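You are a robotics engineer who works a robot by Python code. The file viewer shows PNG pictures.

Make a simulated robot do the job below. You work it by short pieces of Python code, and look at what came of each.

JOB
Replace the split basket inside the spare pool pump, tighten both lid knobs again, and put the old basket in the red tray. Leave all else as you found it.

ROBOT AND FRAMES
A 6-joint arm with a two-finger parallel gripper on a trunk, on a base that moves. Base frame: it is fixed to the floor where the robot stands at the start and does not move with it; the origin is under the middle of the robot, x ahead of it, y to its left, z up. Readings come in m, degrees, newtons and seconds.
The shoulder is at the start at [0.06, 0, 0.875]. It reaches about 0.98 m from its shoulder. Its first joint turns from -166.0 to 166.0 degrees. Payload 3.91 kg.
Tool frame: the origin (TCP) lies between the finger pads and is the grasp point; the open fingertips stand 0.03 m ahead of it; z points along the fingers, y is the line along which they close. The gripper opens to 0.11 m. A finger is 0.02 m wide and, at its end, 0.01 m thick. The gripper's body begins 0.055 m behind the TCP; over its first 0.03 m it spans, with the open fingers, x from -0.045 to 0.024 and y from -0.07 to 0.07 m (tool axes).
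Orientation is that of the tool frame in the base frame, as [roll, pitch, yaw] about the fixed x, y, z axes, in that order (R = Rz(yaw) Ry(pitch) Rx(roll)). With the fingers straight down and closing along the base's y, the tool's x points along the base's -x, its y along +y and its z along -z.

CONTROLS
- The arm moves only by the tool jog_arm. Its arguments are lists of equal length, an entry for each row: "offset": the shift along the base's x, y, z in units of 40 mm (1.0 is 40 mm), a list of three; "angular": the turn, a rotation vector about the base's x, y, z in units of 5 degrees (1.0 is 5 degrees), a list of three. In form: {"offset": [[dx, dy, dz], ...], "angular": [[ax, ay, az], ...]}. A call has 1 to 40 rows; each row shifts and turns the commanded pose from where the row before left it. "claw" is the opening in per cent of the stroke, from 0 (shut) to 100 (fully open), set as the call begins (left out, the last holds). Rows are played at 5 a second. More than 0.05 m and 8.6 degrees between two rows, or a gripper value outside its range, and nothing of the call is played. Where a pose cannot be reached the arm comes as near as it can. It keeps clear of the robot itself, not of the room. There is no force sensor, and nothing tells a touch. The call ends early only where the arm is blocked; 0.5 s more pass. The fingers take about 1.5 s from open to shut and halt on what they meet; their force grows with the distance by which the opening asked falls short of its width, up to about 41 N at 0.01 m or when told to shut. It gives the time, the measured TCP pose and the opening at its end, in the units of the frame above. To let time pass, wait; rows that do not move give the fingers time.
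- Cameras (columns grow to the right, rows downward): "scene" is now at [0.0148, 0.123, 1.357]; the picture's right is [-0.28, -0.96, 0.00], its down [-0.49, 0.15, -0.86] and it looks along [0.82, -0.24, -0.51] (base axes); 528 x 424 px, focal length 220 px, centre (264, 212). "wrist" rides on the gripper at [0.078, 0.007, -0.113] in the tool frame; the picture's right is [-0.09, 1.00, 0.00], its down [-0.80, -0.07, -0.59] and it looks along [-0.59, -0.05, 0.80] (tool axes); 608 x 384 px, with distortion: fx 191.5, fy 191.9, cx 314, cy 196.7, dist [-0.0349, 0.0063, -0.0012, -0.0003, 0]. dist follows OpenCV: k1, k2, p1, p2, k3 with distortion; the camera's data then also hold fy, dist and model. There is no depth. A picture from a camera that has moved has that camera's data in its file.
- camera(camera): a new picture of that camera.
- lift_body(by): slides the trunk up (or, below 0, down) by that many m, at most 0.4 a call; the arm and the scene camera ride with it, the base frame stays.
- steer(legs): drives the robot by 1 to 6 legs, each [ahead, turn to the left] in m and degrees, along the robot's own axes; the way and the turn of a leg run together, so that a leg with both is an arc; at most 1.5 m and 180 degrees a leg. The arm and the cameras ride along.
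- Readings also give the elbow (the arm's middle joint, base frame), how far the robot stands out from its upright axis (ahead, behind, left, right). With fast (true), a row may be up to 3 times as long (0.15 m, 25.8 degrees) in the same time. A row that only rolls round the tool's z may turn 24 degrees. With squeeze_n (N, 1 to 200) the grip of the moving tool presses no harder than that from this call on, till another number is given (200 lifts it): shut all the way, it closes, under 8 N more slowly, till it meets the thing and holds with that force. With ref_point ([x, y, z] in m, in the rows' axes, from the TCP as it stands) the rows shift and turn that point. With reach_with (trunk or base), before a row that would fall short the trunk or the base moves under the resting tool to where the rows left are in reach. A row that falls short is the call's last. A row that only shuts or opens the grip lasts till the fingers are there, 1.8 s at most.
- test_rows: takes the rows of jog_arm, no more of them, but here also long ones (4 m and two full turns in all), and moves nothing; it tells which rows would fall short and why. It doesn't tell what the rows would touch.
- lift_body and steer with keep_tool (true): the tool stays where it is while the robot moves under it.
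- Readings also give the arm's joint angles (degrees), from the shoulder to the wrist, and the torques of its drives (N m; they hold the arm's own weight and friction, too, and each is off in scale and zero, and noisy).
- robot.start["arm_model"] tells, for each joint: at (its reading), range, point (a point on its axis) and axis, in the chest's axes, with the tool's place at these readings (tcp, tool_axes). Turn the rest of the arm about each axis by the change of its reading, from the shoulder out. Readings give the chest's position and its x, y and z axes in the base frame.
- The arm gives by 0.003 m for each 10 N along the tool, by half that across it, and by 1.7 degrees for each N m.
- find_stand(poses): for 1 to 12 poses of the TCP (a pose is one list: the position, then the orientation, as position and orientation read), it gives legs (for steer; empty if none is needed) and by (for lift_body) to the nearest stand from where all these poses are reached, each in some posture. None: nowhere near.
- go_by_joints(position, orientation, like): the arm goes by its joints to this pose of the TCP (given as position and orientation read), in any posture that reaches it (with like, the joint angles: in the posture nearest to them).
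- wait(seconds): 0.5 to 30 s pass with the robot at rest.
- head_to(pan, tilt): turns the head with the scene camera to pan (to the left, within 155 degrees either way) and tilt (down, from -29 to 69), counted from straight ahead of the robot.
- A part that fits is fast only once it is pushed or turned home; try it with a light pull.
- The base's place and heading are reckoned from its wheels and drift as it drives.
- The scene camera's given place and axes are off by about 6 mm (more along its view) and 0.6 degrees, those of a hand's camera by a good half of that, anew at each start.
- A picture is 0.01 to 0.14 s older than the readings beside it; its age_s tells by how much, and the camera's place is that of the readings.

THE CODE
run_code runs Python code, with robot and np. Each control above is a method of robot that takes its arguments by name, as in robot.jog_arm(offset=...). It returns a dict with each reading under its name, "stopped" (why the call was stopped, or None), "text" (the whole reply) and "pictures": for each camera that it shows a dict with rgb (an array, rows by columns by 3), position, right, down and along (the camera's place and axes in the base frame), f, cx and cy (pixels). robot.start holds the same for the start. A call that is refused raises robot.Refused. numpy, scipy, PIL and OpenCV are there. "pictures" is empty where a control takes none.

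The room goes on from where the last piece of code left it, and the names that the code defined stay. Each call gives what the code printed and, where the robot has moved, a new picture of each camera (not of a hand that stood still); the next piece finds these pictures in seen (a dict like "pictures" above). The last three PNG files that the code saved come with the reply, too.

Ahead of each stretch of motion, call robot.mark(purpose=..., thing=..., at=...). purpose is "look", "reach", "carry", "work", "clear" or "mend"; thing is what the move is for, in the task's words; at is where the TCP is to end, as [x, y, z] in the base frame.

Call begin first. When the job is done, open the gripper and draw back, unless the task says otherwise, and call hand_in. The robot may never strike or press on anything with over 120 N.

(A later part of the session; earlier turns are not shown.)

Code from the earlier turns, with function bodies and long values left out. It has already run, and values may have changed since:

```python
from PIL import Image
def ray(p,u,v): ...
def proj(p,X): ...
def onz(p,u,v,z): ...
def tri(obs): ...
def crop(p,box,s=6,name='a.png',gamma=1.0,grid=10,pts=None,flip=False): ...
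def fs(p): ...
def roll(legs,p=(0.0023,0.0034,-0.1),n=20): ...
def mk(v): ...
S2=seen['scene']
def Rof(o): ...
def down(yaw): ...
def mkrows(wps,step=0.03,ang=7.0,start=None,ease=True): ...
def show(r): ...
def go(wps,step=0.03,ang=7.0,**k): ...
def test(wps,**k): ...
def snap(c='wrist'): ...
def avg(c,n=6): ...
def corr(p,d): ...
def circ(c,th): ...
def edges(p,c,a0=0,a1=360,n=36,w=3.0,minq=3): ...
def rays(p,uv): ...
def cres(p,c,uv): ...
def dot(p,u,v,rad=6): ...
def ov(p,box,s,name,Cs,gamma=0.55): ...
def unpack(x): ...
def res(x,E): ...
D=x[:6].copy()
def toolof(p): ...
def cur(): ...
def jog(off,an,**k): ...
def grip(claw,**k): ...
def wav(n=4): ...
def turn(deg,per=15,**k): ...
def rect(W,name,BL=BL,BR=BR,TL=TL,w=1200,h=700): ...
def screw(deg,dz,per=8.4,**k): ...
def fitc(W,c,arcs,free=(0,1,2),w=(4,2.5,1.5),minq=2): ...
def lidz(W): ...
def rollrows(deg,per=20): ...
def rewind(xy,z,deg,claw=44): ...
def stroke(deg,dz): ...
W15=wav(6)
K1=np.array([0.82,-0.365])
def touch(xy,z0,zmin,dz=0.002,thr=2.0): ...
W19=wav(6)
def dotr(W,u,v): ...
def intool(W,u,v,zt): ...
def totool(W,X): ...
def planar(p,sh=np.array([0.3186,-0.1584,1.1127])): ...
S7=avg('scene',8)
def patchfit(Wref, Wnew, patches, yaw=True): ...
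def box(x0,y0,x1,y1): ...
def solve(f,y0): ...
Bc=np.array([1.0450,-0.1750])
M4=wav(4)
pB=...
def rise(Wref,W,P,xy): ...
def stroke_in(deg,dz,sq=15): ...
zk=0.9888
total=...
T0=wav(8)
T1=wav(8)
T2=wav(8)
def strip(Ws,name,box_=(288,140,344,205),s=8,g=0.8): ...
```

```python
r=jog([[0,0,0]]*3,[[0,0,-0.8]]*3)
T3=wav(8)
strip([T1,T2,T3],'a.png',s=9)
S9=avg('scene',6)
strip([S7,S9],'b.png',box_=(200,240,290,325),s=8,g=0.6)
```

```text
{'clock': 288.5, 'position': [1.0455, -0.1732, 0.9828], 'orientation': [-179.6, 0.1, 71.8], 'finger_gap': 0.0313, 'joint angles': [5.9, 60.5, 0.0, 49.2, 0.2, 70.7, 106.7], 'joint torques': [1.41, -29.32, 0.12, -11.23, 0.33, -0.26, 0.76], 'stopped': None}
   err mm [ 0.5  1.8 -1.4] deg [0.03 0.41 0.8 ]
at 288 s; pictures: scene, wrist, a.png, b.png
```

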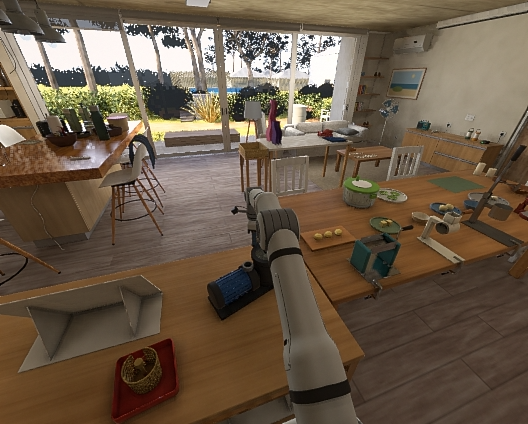

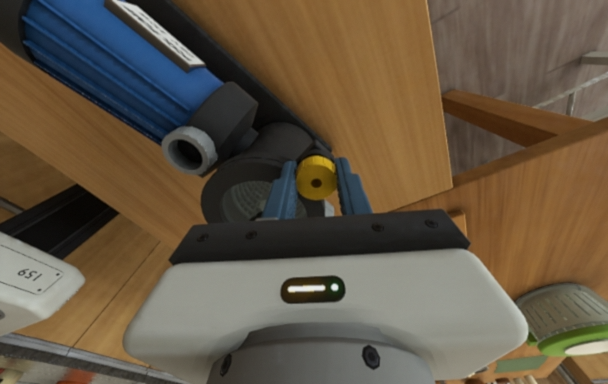

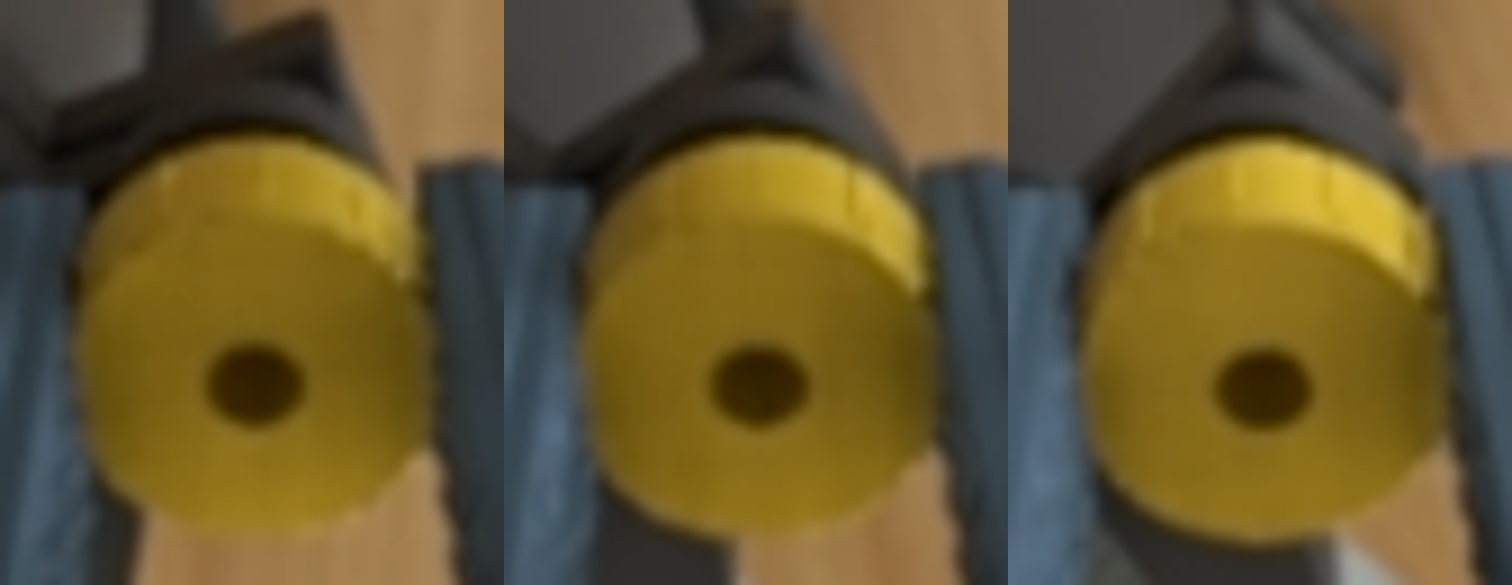

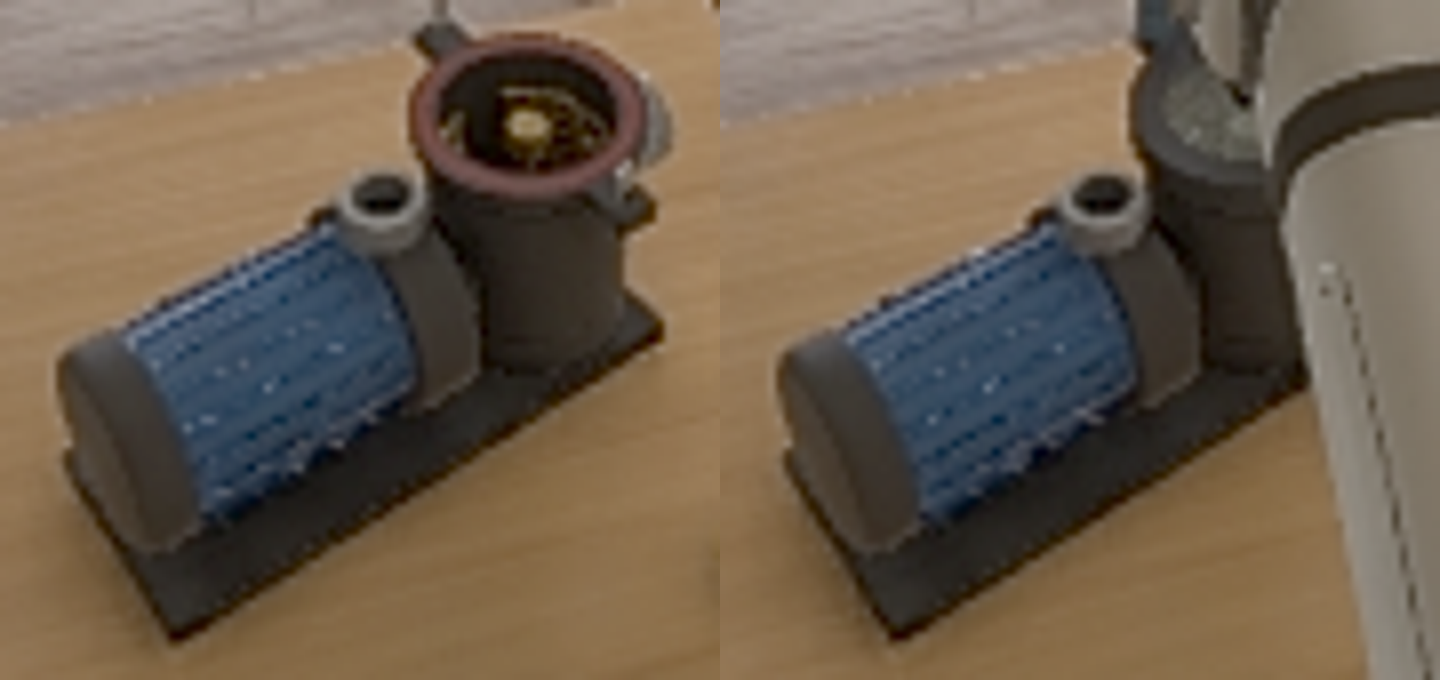

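```python
robot.mark(purpose='clear',thing='far lid knob',at=[*Bc,1.02])
r=grip(48)
T4=wav(6)
robot.mark(purpose='reach',thing='near lid knob',at=[*K1,0.815])
r=go([([*Bc,1.02],None,0.018),([0.92,-0.29,1.025],down(-55)),([0.83,-0.355,0.95],down(0)),([*K1,0.88],down(20)),([*K1,0.8148],down(20),0.016)],ang=8)
M6=wav(6);u=dot(M6,316,183,8);print(u,intool(M6,*u,0.0105))
crop(M6,(240,110,390,230),6,'a.png',gamma=0.7)
```

```text
{'clock': 289.8, 'position': [1.0442, -0.1748, 0.9829], 'orientation': [-179.6, -0.1, 70.9], 'finger_gap': 0.0534, 'joint angles': [5.9, 60.4, 0.0, 49.5, 0.2, 70.5, 107.8], 'joint torques': [-0.32, -26.62, 0.01, -8.88, 0.09, -0.05, 0.0], 'stopped': None}
   err mm [-0.8  0.2 -1.3] deg [ 0.23  0.35 -0.1 ]
{'clock': 295.2, 'position': [0.82, -0.363, 0.8138], 'orientation': [-180.0, -0.1, -160.2], 'finger_gap': 0.0534, 'joint angles': [26.8, 52.0, 0.0, 100.7, -0.1, 27.4, -41.9], 'joint torques': [-0.11, -21.75, 0.07, -4.93, 0.02, -0.04, 0.02], 'stopped': None}
   err mm [ 0.  2. -1.] deg [-0.03  0.09 -0.2 ]
(np.float64(314.9572486149924), np.float64(183.43070059322451)) [-0.0012 -0.0006  0.0105]
at 295 s; pictures: scene, wrist, a.png
```

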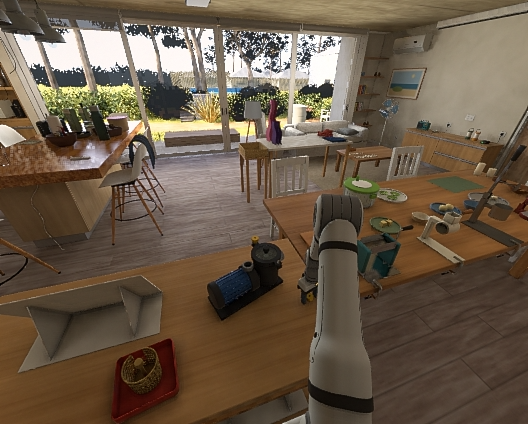

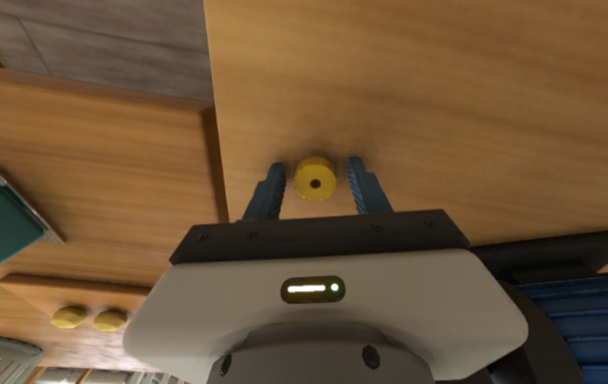

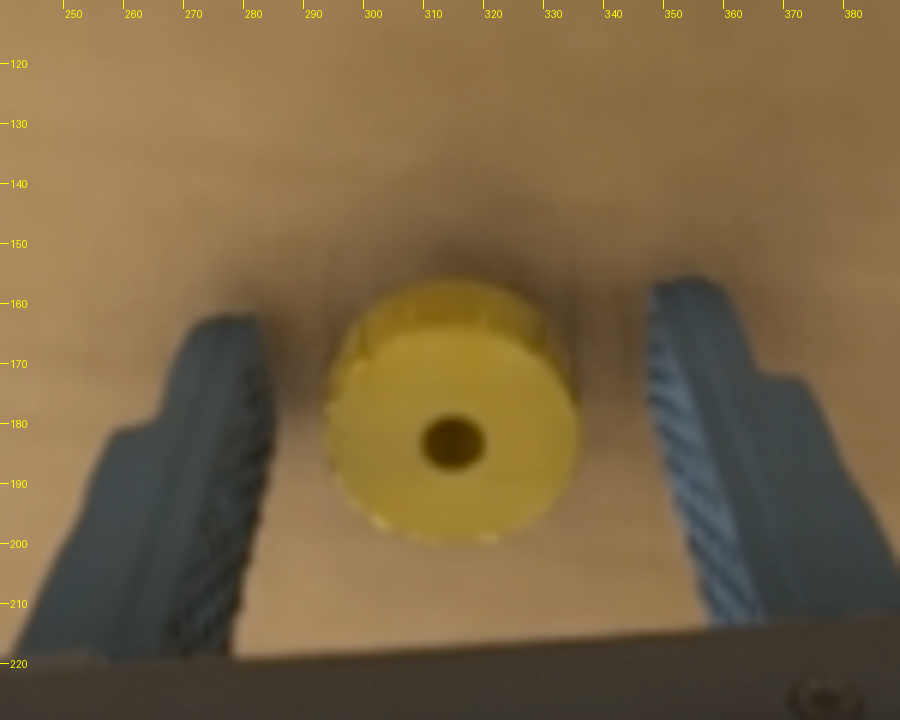

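```python
r=grip(0)
Ac=np.array([0.8967,-0.2426])
robot.mark(purpose='carry',thing='near lid knob',at=[*Ac,0.99])
r=go([([*K1,0.92],down(30)),([0.845,-0.32,1.012],down(90)),([*Ac,1.03],down(160)),([*Ac,1.018],None,0.008)],step=0.028,ang=8)
M7=wav(10);u=dot(M7,316,183,8);print(u,intool(M7,*u,0.0105),toolof(corr(M7,-D))[0])
print(lidz(M7),lidz(W15))
strip([W15,M7],'a.png',box_=(285,120,345,205),s=12,g=0.5)
```

```text
{'clock': 296.1, 'position': [0.8202, -0.3643, 0.8141], 'orientation': [-180.0, -0.1, -160.2], 'finger_gap': 0.0309, 'joint angles': [26.9, 51.9, 0.0, 100.7, -0.1, 27.4, -42.0], 'joint torques': [0.01, -21.14, 0.01, -5.28, 0.07, 0.02, 0.01], 'stopped': None}
   err mm [ 0.2  0.7 -0.7] deg [-0.03  0.09 -0.2 ]
{'clock': 301.2, 'position': [0.8961, -0.2414, 1.0175], 'orientation': [179.9, -0.1, -20.0], 'finger_gap': 0.0309, 'joint angles': [12.8, 35.9, 0.0, 91.3, 0.0, 52.9, -168.2], 'joint torques': [-0.48, -20.41, 0.04, -8.06, 0.07, -0.04, 0.03], 'stopped': None}
   err mm [-0.6  1.2 -0.5] deg [-0.13 -0.06 -0.  ]
(np.float64(315.94409316561536), np.float64(183.80553917360305)) [-0.0017  0.0001  0.0105] [ 0.89576586 -0.2416545   1.0172349 ]
(array([ 0.8968, -0.2413,  1.0178]), 26, np.float64(0.24)) (array([ 0.8976, -0.2429,  1.0196]), 27, np.float64(0.18))
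at 301 s; pictures: scene, wrist, a.png
```

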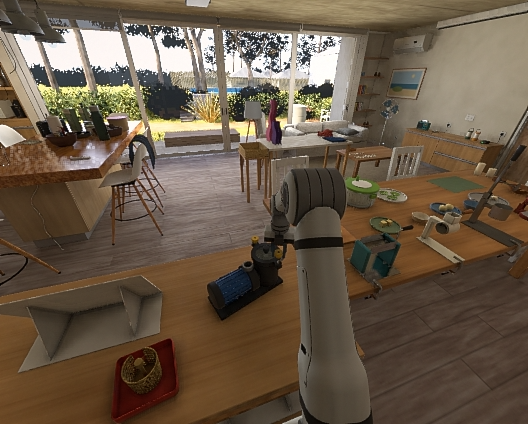

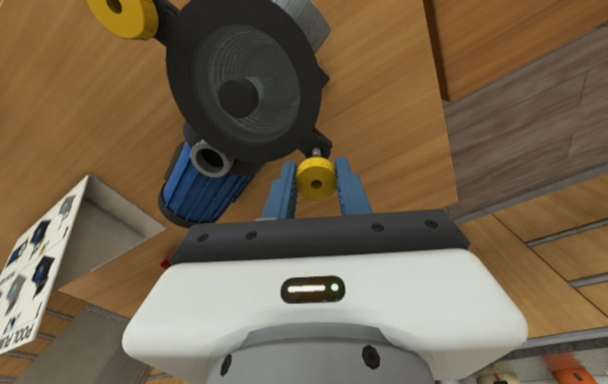

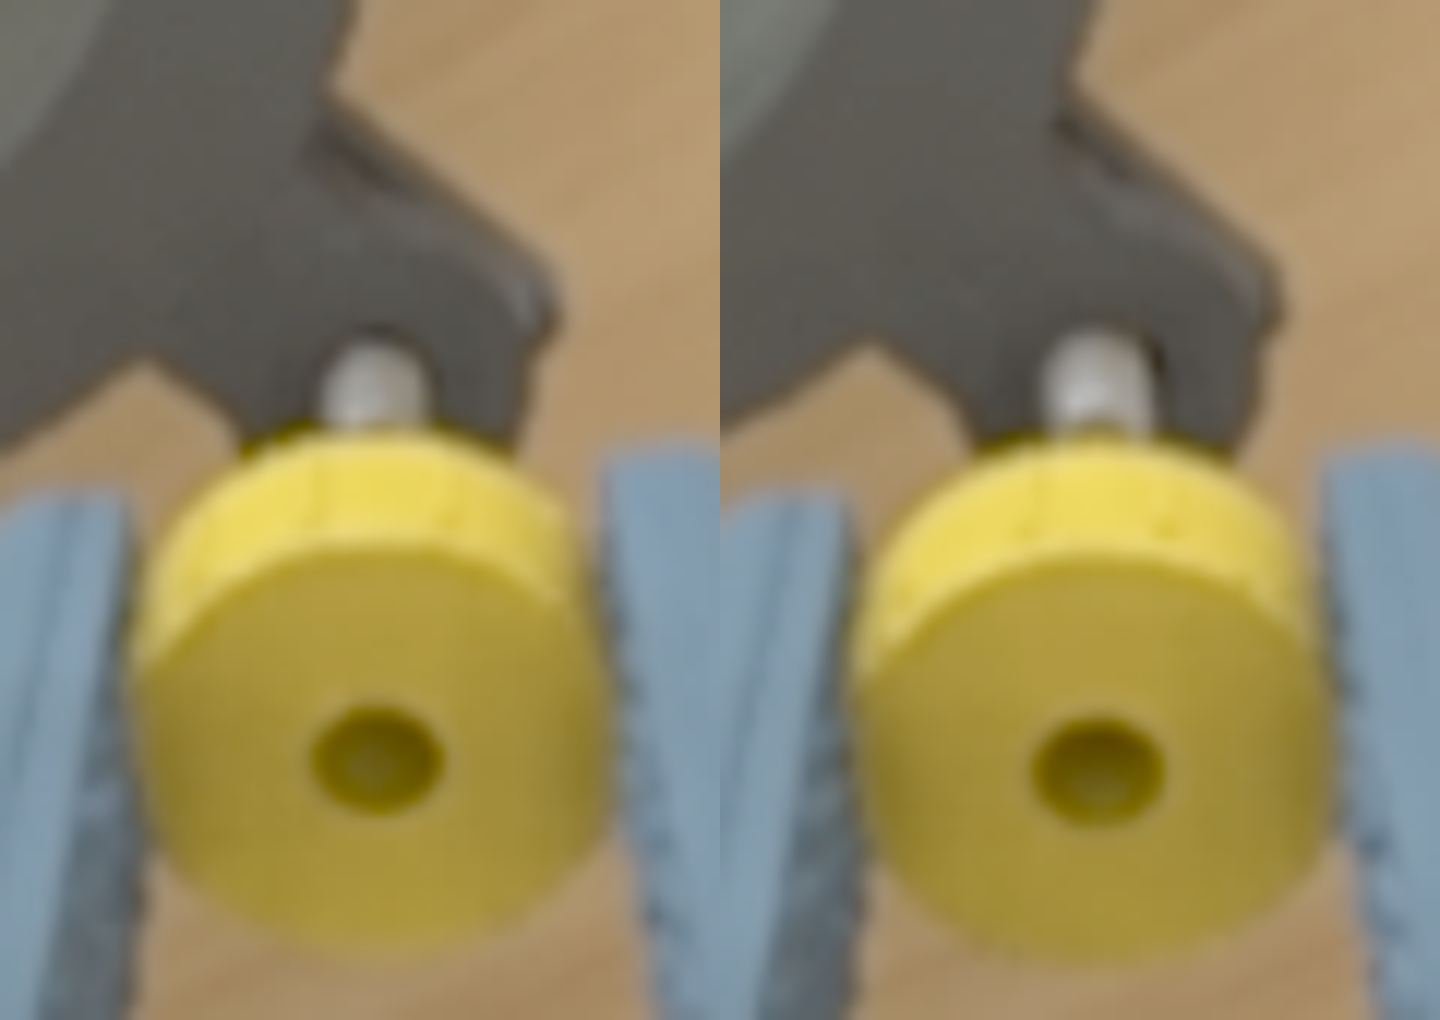

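```python
Ac2=Ac+np.array([0.0007,-0.0005])
r=go([([*Ac2,1.001],None,0.007),([*Ac2,0.9925],None,0.003)])
M8=wav(4);print(dot(M8,316,183,8),lidz(M8))
if r['joint torques'][1]<-19.0:
    r=go([([*Ac2,0.9865],None)],step=0.003)
    M8=wav(4);print(dot(M8,316,183,8),lidz(M8))
crop(M8,(270,115,360,205),10,'a.png',gamma=0.5)
```

```text
{'clock': 303.1, 'position': [0.8969, -0.2426, 0.9916], 'orientation': [179.9, -0.1, -20.0], 'finger_gap': 0.0309, 'joint angles': [13.0, 38.1, 0.0, 91.8, 0.1, 50.1, -168.4], 'joint torques': [0.04, -20.39, 0.0, -8.13, 0.02, -0.12, -0.01], 'stopped': None}
   err mm [-0.5  0.5 -0.9] deg [-0.13 -0.06 -0.  ]
(np.float64(315.9324228564067), np.float64(183.8713808184271)) (array([ 0.8982, -0.243 ,  0.992 ]), 24, np.float64(0.24))
{'clock': 304.3, 'position': [0.896, -0.2428, 0.9883], 'orientation': [179.9, -0.1, -20.0], 'finger_gap': 0.0308, 'joint angles': [12.9, 38.4, 0.0, 91.9, 0.0, 49.7, -168.3], 'joint torques': [-0.03, -18.29, 0.03, -6.57, 0.01, -0.27, 0.02], 'stopped': None}
   err mm [-1.4  0.3  1.8] deg [-0.13 -0.06 -0.  ]
(np.float64(315.9296223868847), np.float64(183.91599295255472)) (array([ 0.8979, -0.2426,  0.9887]), 24, np.float64(0.17))
at 304 s; pictures: scene, wrist, a.png
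```

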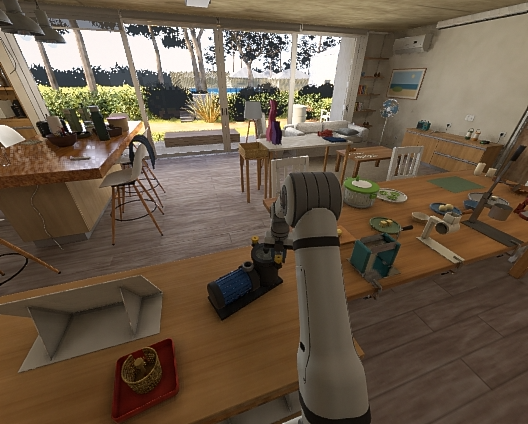

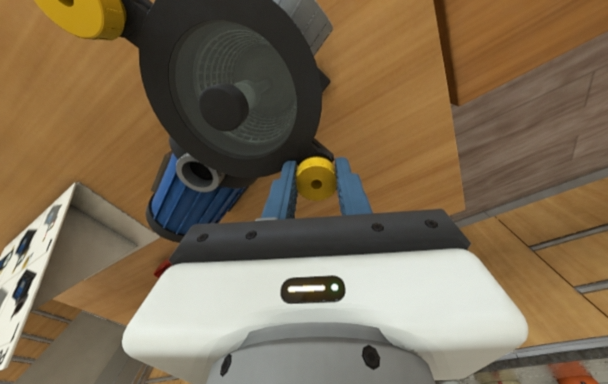

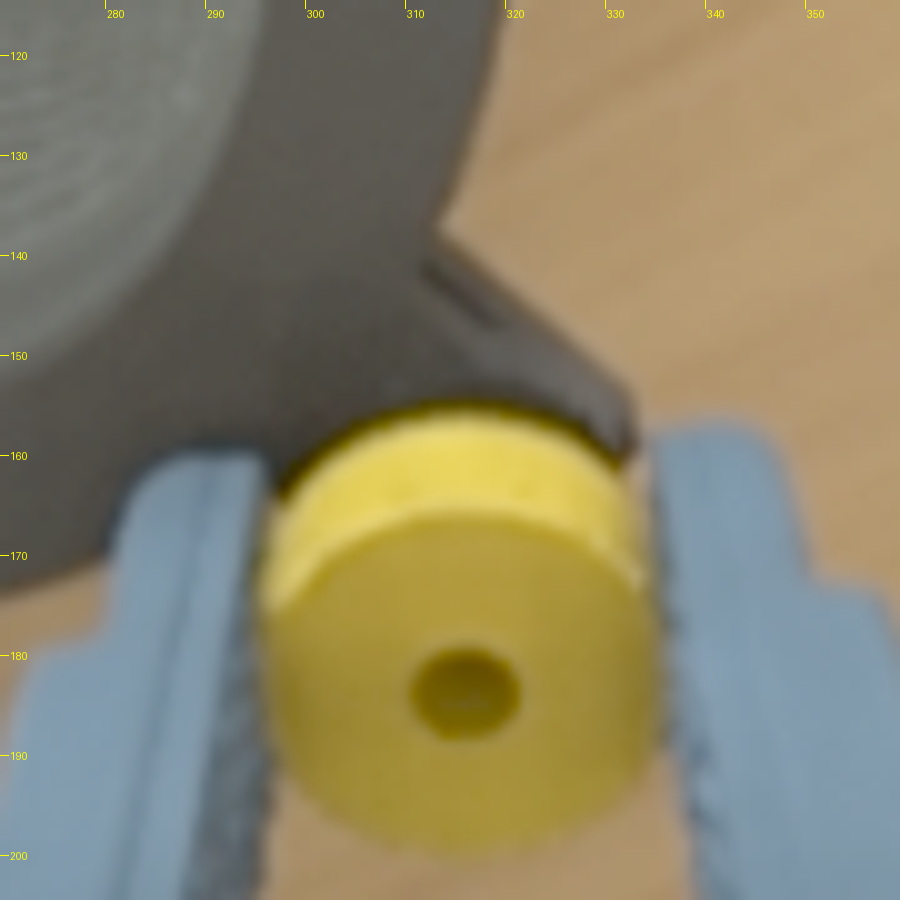

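```python
robot.mark(purpose='work',thing='near lid knob',at=[*Ac,0.984])
p,R=cur()
o,a=rollrows(-328,15)
r=jog([((np.array([*Ac,0.9857])-p)/0.04).tolist()]+o,[[0,0,-6/5]]+a)
M9=wav(4);print(dot(M9,316,183,8),lidz(M9))
r=go([([*Ac,0.992],None)],step=0.004)
M10=wav(4);print(dot(M10,316,183,8),lidz(M10))
```

```text
{'clock': 309.5, 'position': [0.8967, -0.2421, 0.9869], 'orientation': [179.9, -0.1, 6.2], 'finger_gap': 0.0308, 'joint angles': [12.9, 38.4, 0.0, 92.1, 0.0, 49.4, 165.7], 'joint torques': [-0.16, -17.97, -0.12, -5.9, 0.16, 0.25, -0.04], 'stopped': None}
   err mm [0.  0.5 1.2] deg [-0.09 -0.11  0.2 ]
(np.float64(316.1418903943616), np.float64(183.7072356270039)) (array([ 0.8976, -0.2416,  0.9875]), 22, np.float64(0.15))
{'clock': 310.0, 'position': [0.8968, -0.2421, 0.9869], 'orientation': [179.9, 0.0, 6.1], 'finger_gap': 0.0308, 'joint angles': [12.9, 38.2, 0.0, 92.3, 0.0, 49.4, 165.7], 'joint torques': [-0.17, -25.04, 0.0, -8.88, 0.13, 0.63, 0.01], 'stopped': None}
   err mm [ 0.1  0.5 -5.1] deg [-0.1  -0.01  0.1 ]
(np.float64(316.12483931989516), np.float64(183.70668897009435)) (array([ 0.8977, -0.2417,  0.9876]), 21, np.float64(0.11))
at 310 s; pictures: scene, wrist
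```

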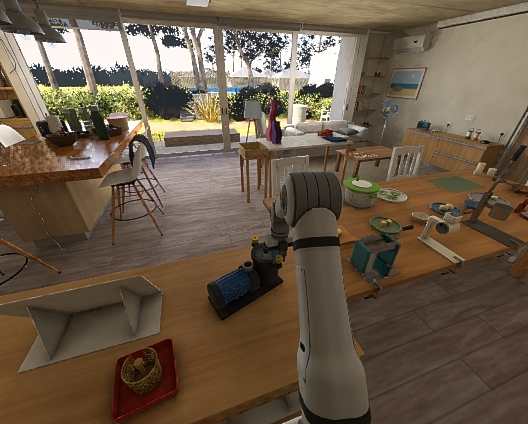

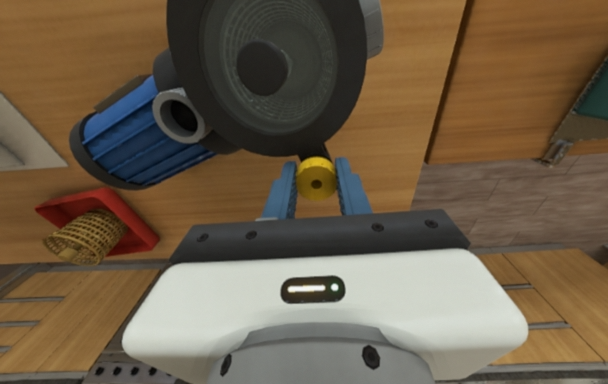

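```python
total=334; seated=False
for i in range(3):
    if i==0: rewind(Ac,0.9878,334)
    else:
        grip(44); jog(*rollrows(334,22))
    r=stroke_in(-334,-0.00116,sq=200); total+=334
    W=wav(4); print('>>>',total,dot(W,316,183,8),lidz(W))
    if abs(r['joint torques'][6])>0.25 or r['stopped']: seated=True;print('seated');break
if not seated:
    grip(44); jog(*rollrows(334,22)); r=grip(0)
    d=0;U=[]
    while d<300:
        r=jog(*rollrows(-45,15)); d+=45; U.append(wav(4))
        print('>>>',d,r['joint torques'][6],r['finger_gap'])
        if abs(r['joint torques'][6])>0.25 or r['stopped']: break
```

```text
{'clock': 310.4, 'position': [0.8967, -0.2421, 0.9869], 'orientation': [179.9, -0.1, 6.1], 'finger_gap': 0.0308, 'joint angles': [12.9, 38.3, 0.0, 92.2, 0.1, 49.4, 165.7], 'joint torques': [1.71, -19.95, 0.05, -6.84, -0.24, 0.47, -0.02], 'stopped': None}
   err mm [ 0.   0.5 -0.9] deg [-0.09 -0.11  0.1 ]
{'clock': 311.2, 'position': [0.8957, -0.2422, 0.9871], 'orientation': [179.9, 0.0, 6.1], 'finger_gap': 0.0483, 'joint angles': [13.0, 38.3, 0.0, 92.3, 0.0, 49.3, 165.6], 'joint torques': [-0.15, -20.27, 0.07, -7.72, 0.05, -0.01, 0.02], 'stopped': None}
   err mm [-1.   0.4 -0.7] deg [-0.1  -0.01  0.1 ]
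{'clock': 315.1, 'position': [0.8969, -0.243, 0.9867], 'orientation': [-179.9, 0.0, -19.9], 'finger_gap': 0.0483, 'joint angles': [13.0, 38.5, 0.0, 91.9, 0.1, 49.7, -168.6], 'joint torques': [-0.01, -20.19, 0.1, -7.84, 0.0, 0.09, 0.02], 'stopped': None}
   err mm [ 0.2 -0.4 -1.1] deg [ 0.09 -0.03  0.1 ]
{'clock': 315.8, 'position': [0.8973, -0.243, 0.9863], 'orientation': [-179.9, 0.1, -19.9], 'finger_gap': 0.0313, 'joint angles': [13.0, 38.6, 0.0, 91.8, 0.1, 49.7, -168.6], 'joint torques': [1.08, -21.22, 0.11, -8.54, -0.23, -0.09, -0.02], 'stopped': None}
   err mm [ 0.6 -0.4 -1.5] deg [0.13 0.06 0.1 ]
{'clock': 320.2, 'position': [0.8974, -0.2406, 0.985], 'orientation': [-180.0, 0.0, 6.0], 'finger_gap': 0.0313, 'joint angles': [12.9, 38.6, 0.0, 92.1, 0.1, 49.3, 165.8], 'joint torques': [0.07, -19.86, 0.05, -6.36, 0.03, 0.42, -0.04], 'stopped': None}
   err mm [ 0.7  2.  -1.6] deg [0. 0. 0.]
>>> 668 (np.float64(316.32848220241345), np.float64(184.87990419016432)) (array([ 0.8982, -0.2414,  0.9857]), 21, np.float64(0.08))
{'clock': 320.7, 'position': [0.8966, -0.2421, 0.985], 'orientation': [-180.0, 0.0, 5.7], 'finger_gap': 0.0483, 'joint angles': [12.9, 38.5, 0.0, 92.2, 0.0, 49.4, 166.0], 'joint torques': [-0.18, -20.82, -0.01, -7.62, 0.11, -0.05, -0.03], 'stopped': None}
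   err mm [-0.1  0.5 -1.6] deg [ 0.   0.  -0.3]
{'clock': 324.5, 'position': [0.8977, -0.2425, 0.9845], 'orientation': [179.9, 0.2, -19.7], 'finger_gap': 0.0483, 'joint angles': [12.9, 38.6, 0.0, 91.9, -0.1, 49.6, -168.4], 'joint torques': [-0.2, -20.11, 0.03, -7.96, 0.05, 0.09, 0.02], 'stopped': None}
   err mm [ 1.   0.1 -2.1] deg [-0.03  0.22  0.3 ]
{'clock': 325.2, 'position': [0.8975, -0.2423, 0.9849], 'orientation': [-179.8, 0.2, -19.7], 'finger_gap': 0.0306, 'joint angles': [13.0, 38.6, 0.0, 91.9, 0.3, 49.6, -168.9], 'joint torques': [0.87, -19.51, -0.02, -7.39, 0.06, 0.13, -0.03], 'stopped': None}
   err mm [ 0.8  0.3 -1.7] deg [0.26 0.12 0.3 ]
{'clock': 329.6, 'position': [0.8968, -0.2424, 0.9849], 'orientation': [-179.7, -0.1, 6.1], 'finger_gap': 0.03, 'joint angles': [13.0, 38.6, 0.0, 92.1, 0.5, 49.2, 165.2], 'joint torques': [1.78, -18.81, -0.07, -6.78, -0.24, 0.04, -0.05], 'stopped': None}
   err mm [ 0.1  0.2 -0.6] deg [ 0.31 -0.07  0.1 ]
>>> 1002 (np.float64(316.23559211479926), np.float64(183.22314828235977)) (array([ 0.8975, -0.2418,  0.9855]), 21, np.float64(0.08))
{'clock': 330.3, 'position': [0.8972, -0.2425, 0.9831], 'orientation': [-179.7, -0.1, 6.0], 'finger_gap': 0.0487, 'joint angles': [13.1, 38.7, 0.0, 92.2, 0.5, 49.1, 165.2], 'joint torques': [-0.21, -20.95, 0.05, -7.66, 0.02, -0.06, -0.07], 'stopped': None}
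   err mm [ 0.5  0.1 -2.4] deg [ 0.31 -0.07  0.  ]
{'clock': 334.1, 'position': [0.8977, -0.242, 0.9833], 'orientation': [-179.9, 0.1, -19.7], 'finger_gap': 0.0487, 'joint angles': [13.0, 38.7, 0.0, 92.1, 0.2, 49.2, -168.8], 'joint torques': [0.17, -21.05, 0.02, -8.0, 0.0, 0.06, 0.01], 'stopped': None}
   err mm [ 1.   0.6 -2.2] deg [0.13 0.06 0.3 ]
{'clock': 334.8, 'position': [0.8984, -0.2421, 0.9831], 'orientation': [-179.9, 0.0, -19.6], 'finger_gap': 0.0322, 'joint angles': [13.0, 38.7, 0.0, 92.1, 0.2, 49.2, -168.9], 'joint torques': [0.1, -19.53, 0.15, -6.76, 0.14, 0.52, -0.06], 'stopped': None}
   err mm [ 1.7  0.5 -2.4] deg [ 0.09 -0.03  0.4 ]
{'clock': 339.3, 'position': [0.8981, -0.2428, 0.982], 'orientation': [-179.9, 0.1, 5.8], 'finger_gap': 0.0318, 'joint angles': [12.9, 38.8, 0.0, 92.1, 0.2, 49.1, 165.7], 'joint torques': [1.46, -19.6, 0.1, -6.45, -0.33, 0.48, 0.02], 'stopped': None}
   err mm [ 1.4 -0.2 -2.3] deg [ 0.09  0.11 -0.2 ]
>>> 1336 (np.float64(316.1864424982882), np.float64(184.66309294698527)) (array([ 0.8981, -0.2415,  0.9835]), 21, np.float64(0.11))
{'clock': 339.8, 'position': [0.8962, -0.2433, 0.9809], 'orientation': [-179.7, 0.1, 6.2], 'finger_gap': 0.0488, 'joint angles': [13.0, 38.7, 0.0, 92.3, 0.2, 49.0, 165.3], 'joint torques': [-0.13, -20.95, 0.04, -7.49, 0.1, -0.08, -0.03], 'stopped': None}
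   err mm [-0.5 -0.7 -3.4] deg [0.29 0.13 0.2 ]
{'clock': 343.7, 'position': [0.8965, -0.2423, 0.9823], 'orientation': [-179.8, 0.2, -19.6], 'finger_gap': 0.0488, 'joint angles': [13.0, 38.9, 0.0, 92.0, 0.4, 49.3, -169.1], 'joint torques': [0.32, -20.51, 0.06, -7.52, 0.17, -0.07, 0.05], 'stopped': None}
   err mm [-0.2  0.3 -2. ] deg [0.26 0.12 0.4 ]
{'clock': 345.1, 'position': [0.8962, -0.2425, 0.9802], 'orientation': [-179.6, 0.1, -19.5], 'finger_gap': 0.03, 'joint angles': [13.1, 38.8, 0.0, 92.2, 0.5, 49.0, -169.2], 'joint torques': [-0.42, -23.47, 0.06, -9.25, -0.03, -0.21, 0.02], 'stopped': None}
   err mm [-0.5  0.1 -4.1] deg [ 0.41 -0.04  0.5 ]
{'clock': 346.3, 'position': [0.8964, -0.2429, 0.9806], 'orientation': [-179.9, 0.0, -65.1], 'finger_gap': 0.03, 'joint angles': [13.0, 38.7, 0.0, 92.4, 0.0, 48.7, -123.4], 'joint torques': [-1.83, -23.38, 0.05, -10.13, 0.57, -0.51, -0.04], 'stopped': None}
   err mm [-0.3 -0.3 -3.7] deg [ 0.04 -0.09 -0.1 ]
>>> 45 -0.04 0.03
{'clock': 347.4, 'position': [0.8964, -0.242, 0.9806], 'orientation': [-179.8, -0.1, -109.8], 'finger_gap': 0.0299, 'joint angles': [12.9, 38.6, 0.0, 92.6, -0.2, 48.6, -78.4], 'joint torques': [-1.67, -24.83, 0.15, -11.88, 0.38, -0.74, 0.02], 'stopped': None}
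   err mm [-0.3  0.6 -3.7] deg [-0.16 -0.15  0.2 ]
>>> 90 0.02 0.0299
{'clock': 348.5, 'position': [0.8952, -0.2424, 0.9817], 'orientation': [-179.8, -0.3, -153.6], 'finger_gap': 0.03, 'joint angles': [12.8, 38.8, 0.0, 92.5, -0.4, 49.0, -34.2], 'joint torques': [-0.88, -25.08, 0.05, -12.73, 0.33, -1.37, 0.69], 'stopped': None}
   err mm [-1.5  0.2 -2.6] deg [-0.31  0.18  1.4 ]
>>> 135 0.69 0.03
at 348 s; pictures: scene, wrist
```

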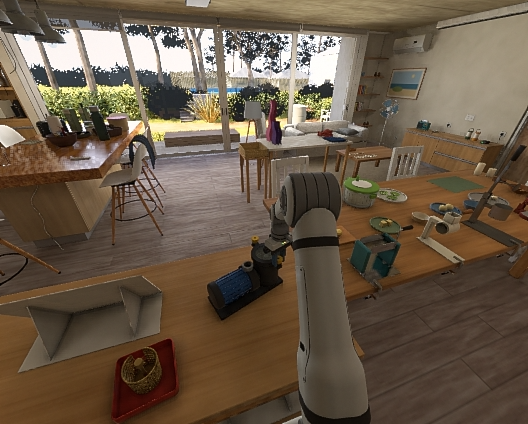

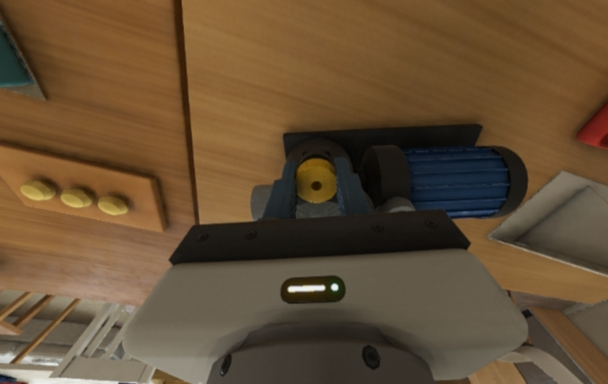

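```python
r=jog([[0,0,0]]*3,[[0,0,-1.0]]*3); U1=wav(8)
r=jog([[0,0,0]]*3,[[0,0,-0.8]]*3); U2=wav(8)
strip([U[-1],U1,U2],'a.png',s=9)
```

```text
{'clock': 349.4, 'position': [0.8952, -0.2421, 0.9818], 'orientation': [-179.9, -0.4, -168.3], 'finger_gap': 0.0299, 'joint angles': [12.9, 38.7, 0.0, 92.4, -0.3, 49.1, -19.7], 'joint torques': [0.94, -24.82, 0.06, -11.91, 0.84, -1.09, 0.92], 'stopped': None}
   err mm [-1.5  0.5 -2.5] deg [-0.17  0.37  1.7 ]
{'clock': 350.3, 'position': [0.8957, -0.2427, 0.9814], 'orientation': [-179.9, -0.2, 179.5], 'finger_gap': 0.0317, 'joint angles': [12.9, 38.8, 0.0, 92.2, 0.0, 49.2, -7.7], 'joint torques': [2.3, -24.46, 0.01, -11.12, 0.22, -0.37, 0.68], 'stopped': None}
   err mm [-1.  -0.1 -2.9] deg [-0.1  0.2  1.5]
at 350 s; pictures: scene, wrist, a.png
```

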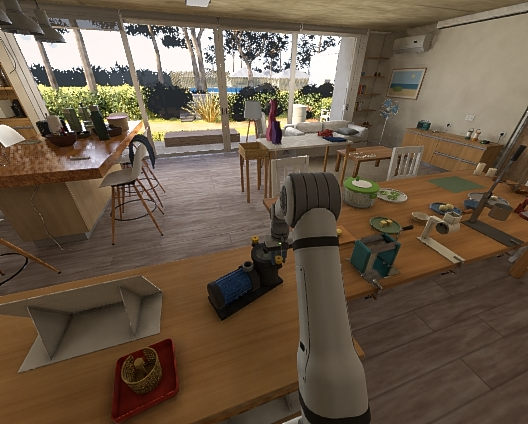

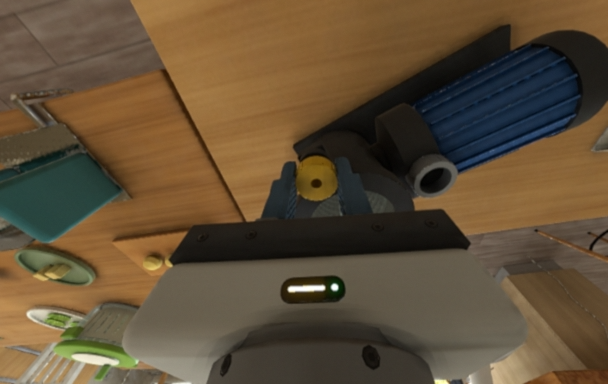

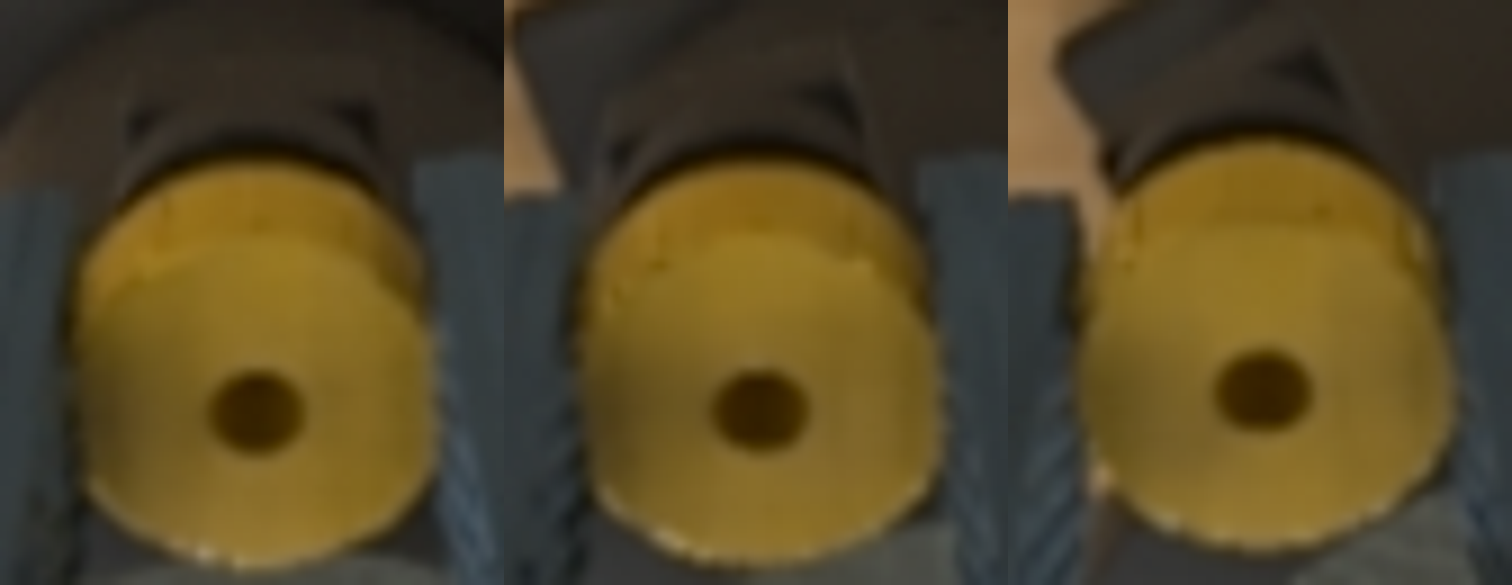

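```python
r=jog([[0,0,-0.003/0.04],[0,0,0],[0,0,0]],[[0,0,-0.8]]*3); U3=wav(8)
r=jog([[0,0,0]]*3,[[0,0,-0.8]]*3); U4=wav(8)
strip([U2,U3,U4],'a.png',s=9,g=0.65)
```

```text
{'clock': 351.4, 'position': [0.8962, -0.243, 0.9813], 'orientation': [180.0, 0.0, 167.1], 'finger_gap': 0.0315, 'joint angles': [12.9, 38.9, 0.0, 92.2, 0.0, 49.0, 4.8], 'joint torques': [0.03, -19.33, 0.16, -6.65, 0.09, 0.22, 0.41], 'stopped': None}
   err mm [-0.5 -0.4 -0. ] deg [-0.  -0.   1.1]
{'clock': 352.2, 'position': [0.8961, -0.2431, 0.9811], 'orientation': [180.0, 0.0, 154.7], 'finger_gap': 0.0305, 'joint angles': [12.9, 38.9, 0.0, 92.2, 0.0, 48.9, 17.1], 'joint torques': [-0.03, -19.36, 0.1, -6.11, 0.38, 0.0, 0.12], 'stopped': None}
   err mm [-0.6 -0.5 -0.2] deg [-0.  -0.   0.7]
at 352 s; pictures: scene, wrist, a.png
```

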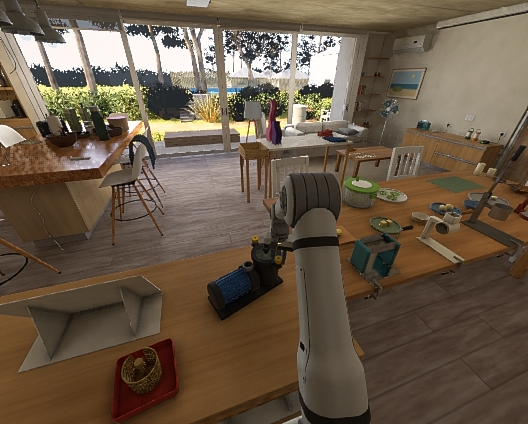

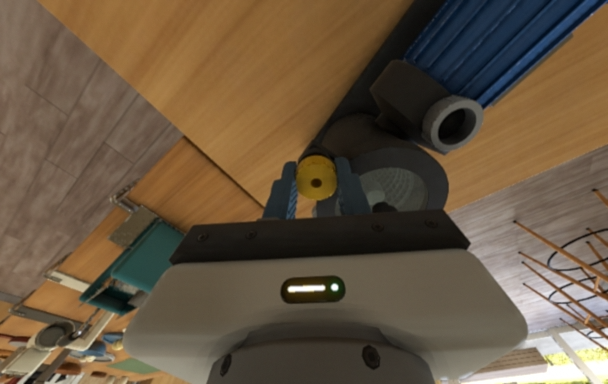

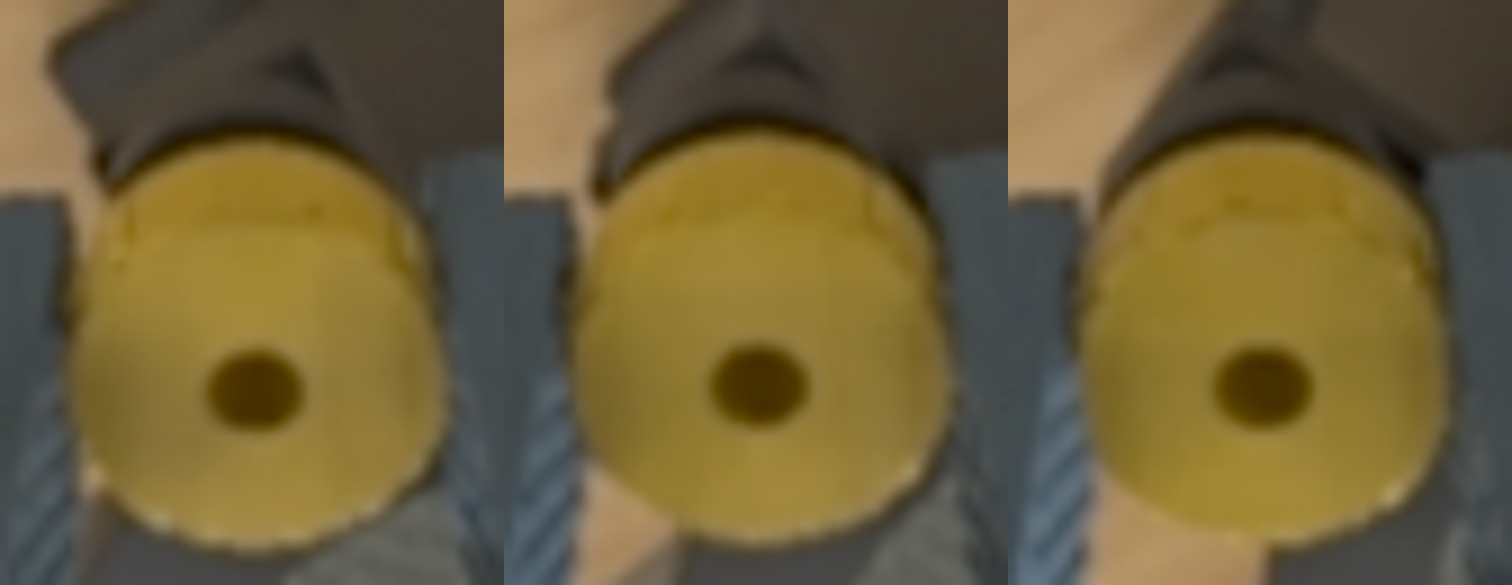

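```python
r=jog([[0,0,0]]*3,[[0,0,-1.0]]*3); U5=wav(8)
r=jog([[0,0,0]]*2,[[0,0,-0.7]]*2); U6=wav(8)
strip([U4,U5,U6],'a.png',s=9,g=0.65)
```

```text
{'clock': 353.2, 'position': [0.8968, -0.2437, 0.9818], 'orientation': [-180.0, 0.0, 141.2], 'finger_gap': 0.0301, 'joint angles': [12.9, 38.8, 0.0, 92.3, -0.1, 48.8, 30.6], 'joint torques': [0.65, -19.81, 0.23, -6.2, 1.09, 0.37, 1.0], 'stopped': None}
   err mm [ 0.1 -1.1  0.5] deg [-0.  -0.   2.2]
{'clock': 353.9, 'position': [0.8964, -0.2434, 0.9817], 'orientation': [-179.9, 0.3, 134.1], 'finger_gap': 0.0297, 'joint angles': [12.9, 38.7, 0.0, 92.5, -0.1, 48.6, 37.7], 'joint torques': [0.56, -20.05, 0.14, -5.95, 0.81, 0.41, 0.92], 'stopped': None}
   err mm [-0.3 -0.8  0.4] deg [-0.29 -0.13  2.1 ]
at 354 s; pictures: scene, wrist, a.png
```

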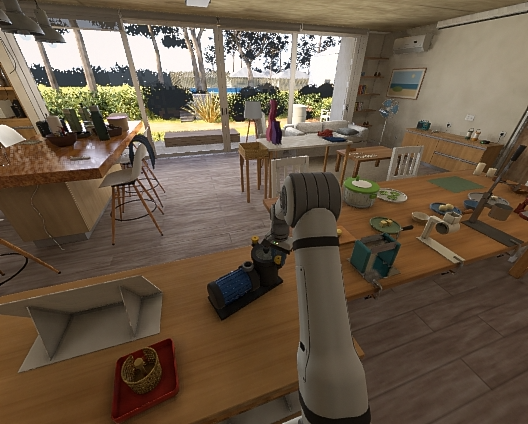

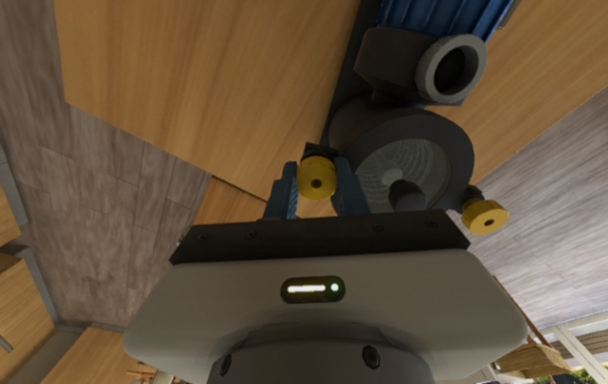

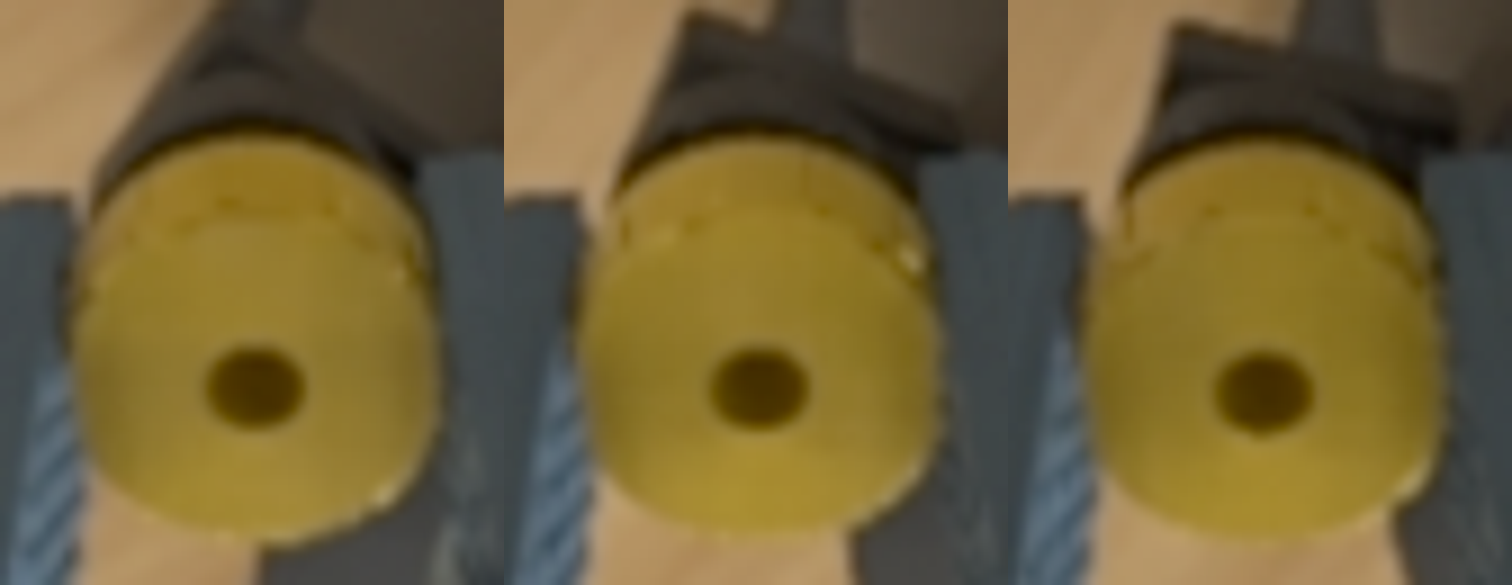

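```python
robot.mark(purpose='clear',thing='near lid knob',at=[0.80,-0.25,1.16])
r=grip(50)
p,R=cur()
r=go([([*Ac,1.03],None,0.018),([0.88,-0.235,1.07],None)],claw=55)
F1=wav(8)
r=go([([0.78,-0.27,1.17],down(-25))],claw=100)
F2=wav(8);SF=avg('scene',8)
crop(F1,(270,60,480,225),6,'a.png',gamma=0.55)
strip([S2,SF],'b.png',box_=(200,225,300,325),s=7,g=0.6)
strip([S2,SF],'c.png',box_=(90,280,300,424),s=4,g=0.7)
```

```text
{'clock': 355.1, 'position': [0.8966, -0.2434, 0.9814], 'orientation': [179.9, -0.1, 132.3], 'finger_gap': 0.0548, 'joint angles': [12.9, 38.9, 0.0, 92.3, 0.0, 48.8, 39.4], 'joint torques': [-0.14, -20.72, 0.1, -7.76, 0.05, 0.0, 0.04], 'stopped': None}
   err mm [-0.1 -0.8  0.1] deg [ 0.14 -0.01  0.3 ]
{'clock': 357.6, 'position': [0.8784, -0.2351, 1.0691], 'orientation': [179.9, -0.1, 132.3], 'finger_gap': 0.061, 'joint angles': [12.5, 30.0, 0.0, 92.4, 0.0, 57.6, 39.9], 'joint torques': [-0.08, -18.74, -0.09, -8.19, 0.08, 0.02, 0.01], 'stopped': None}
   err mm [-1.6 -0.1 -0.9] deg [ 0.14 -0.01  0.3 ]
{'clock': 359.3, 'position': [0.781, -0.2707, 1.1693], 'orientation': [-179.9, -0.2, 155.1], 'finger_gap': 0.11, 'joint angles': [18.2, 12.6, 0.0, 102.1, -0.1, 65.5, 11.4], 'joint torques': [-0.17, -12.88, 0.03, -9.03, -0.02, 0.1, 0.05], 'stopped': None}
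   err mm [ 1.  -0.7 -0.7] deg [-0.01  0.22  0.1 ]
at 359 s; pictures: scene, wrist, a.png, b.png, c.png
```

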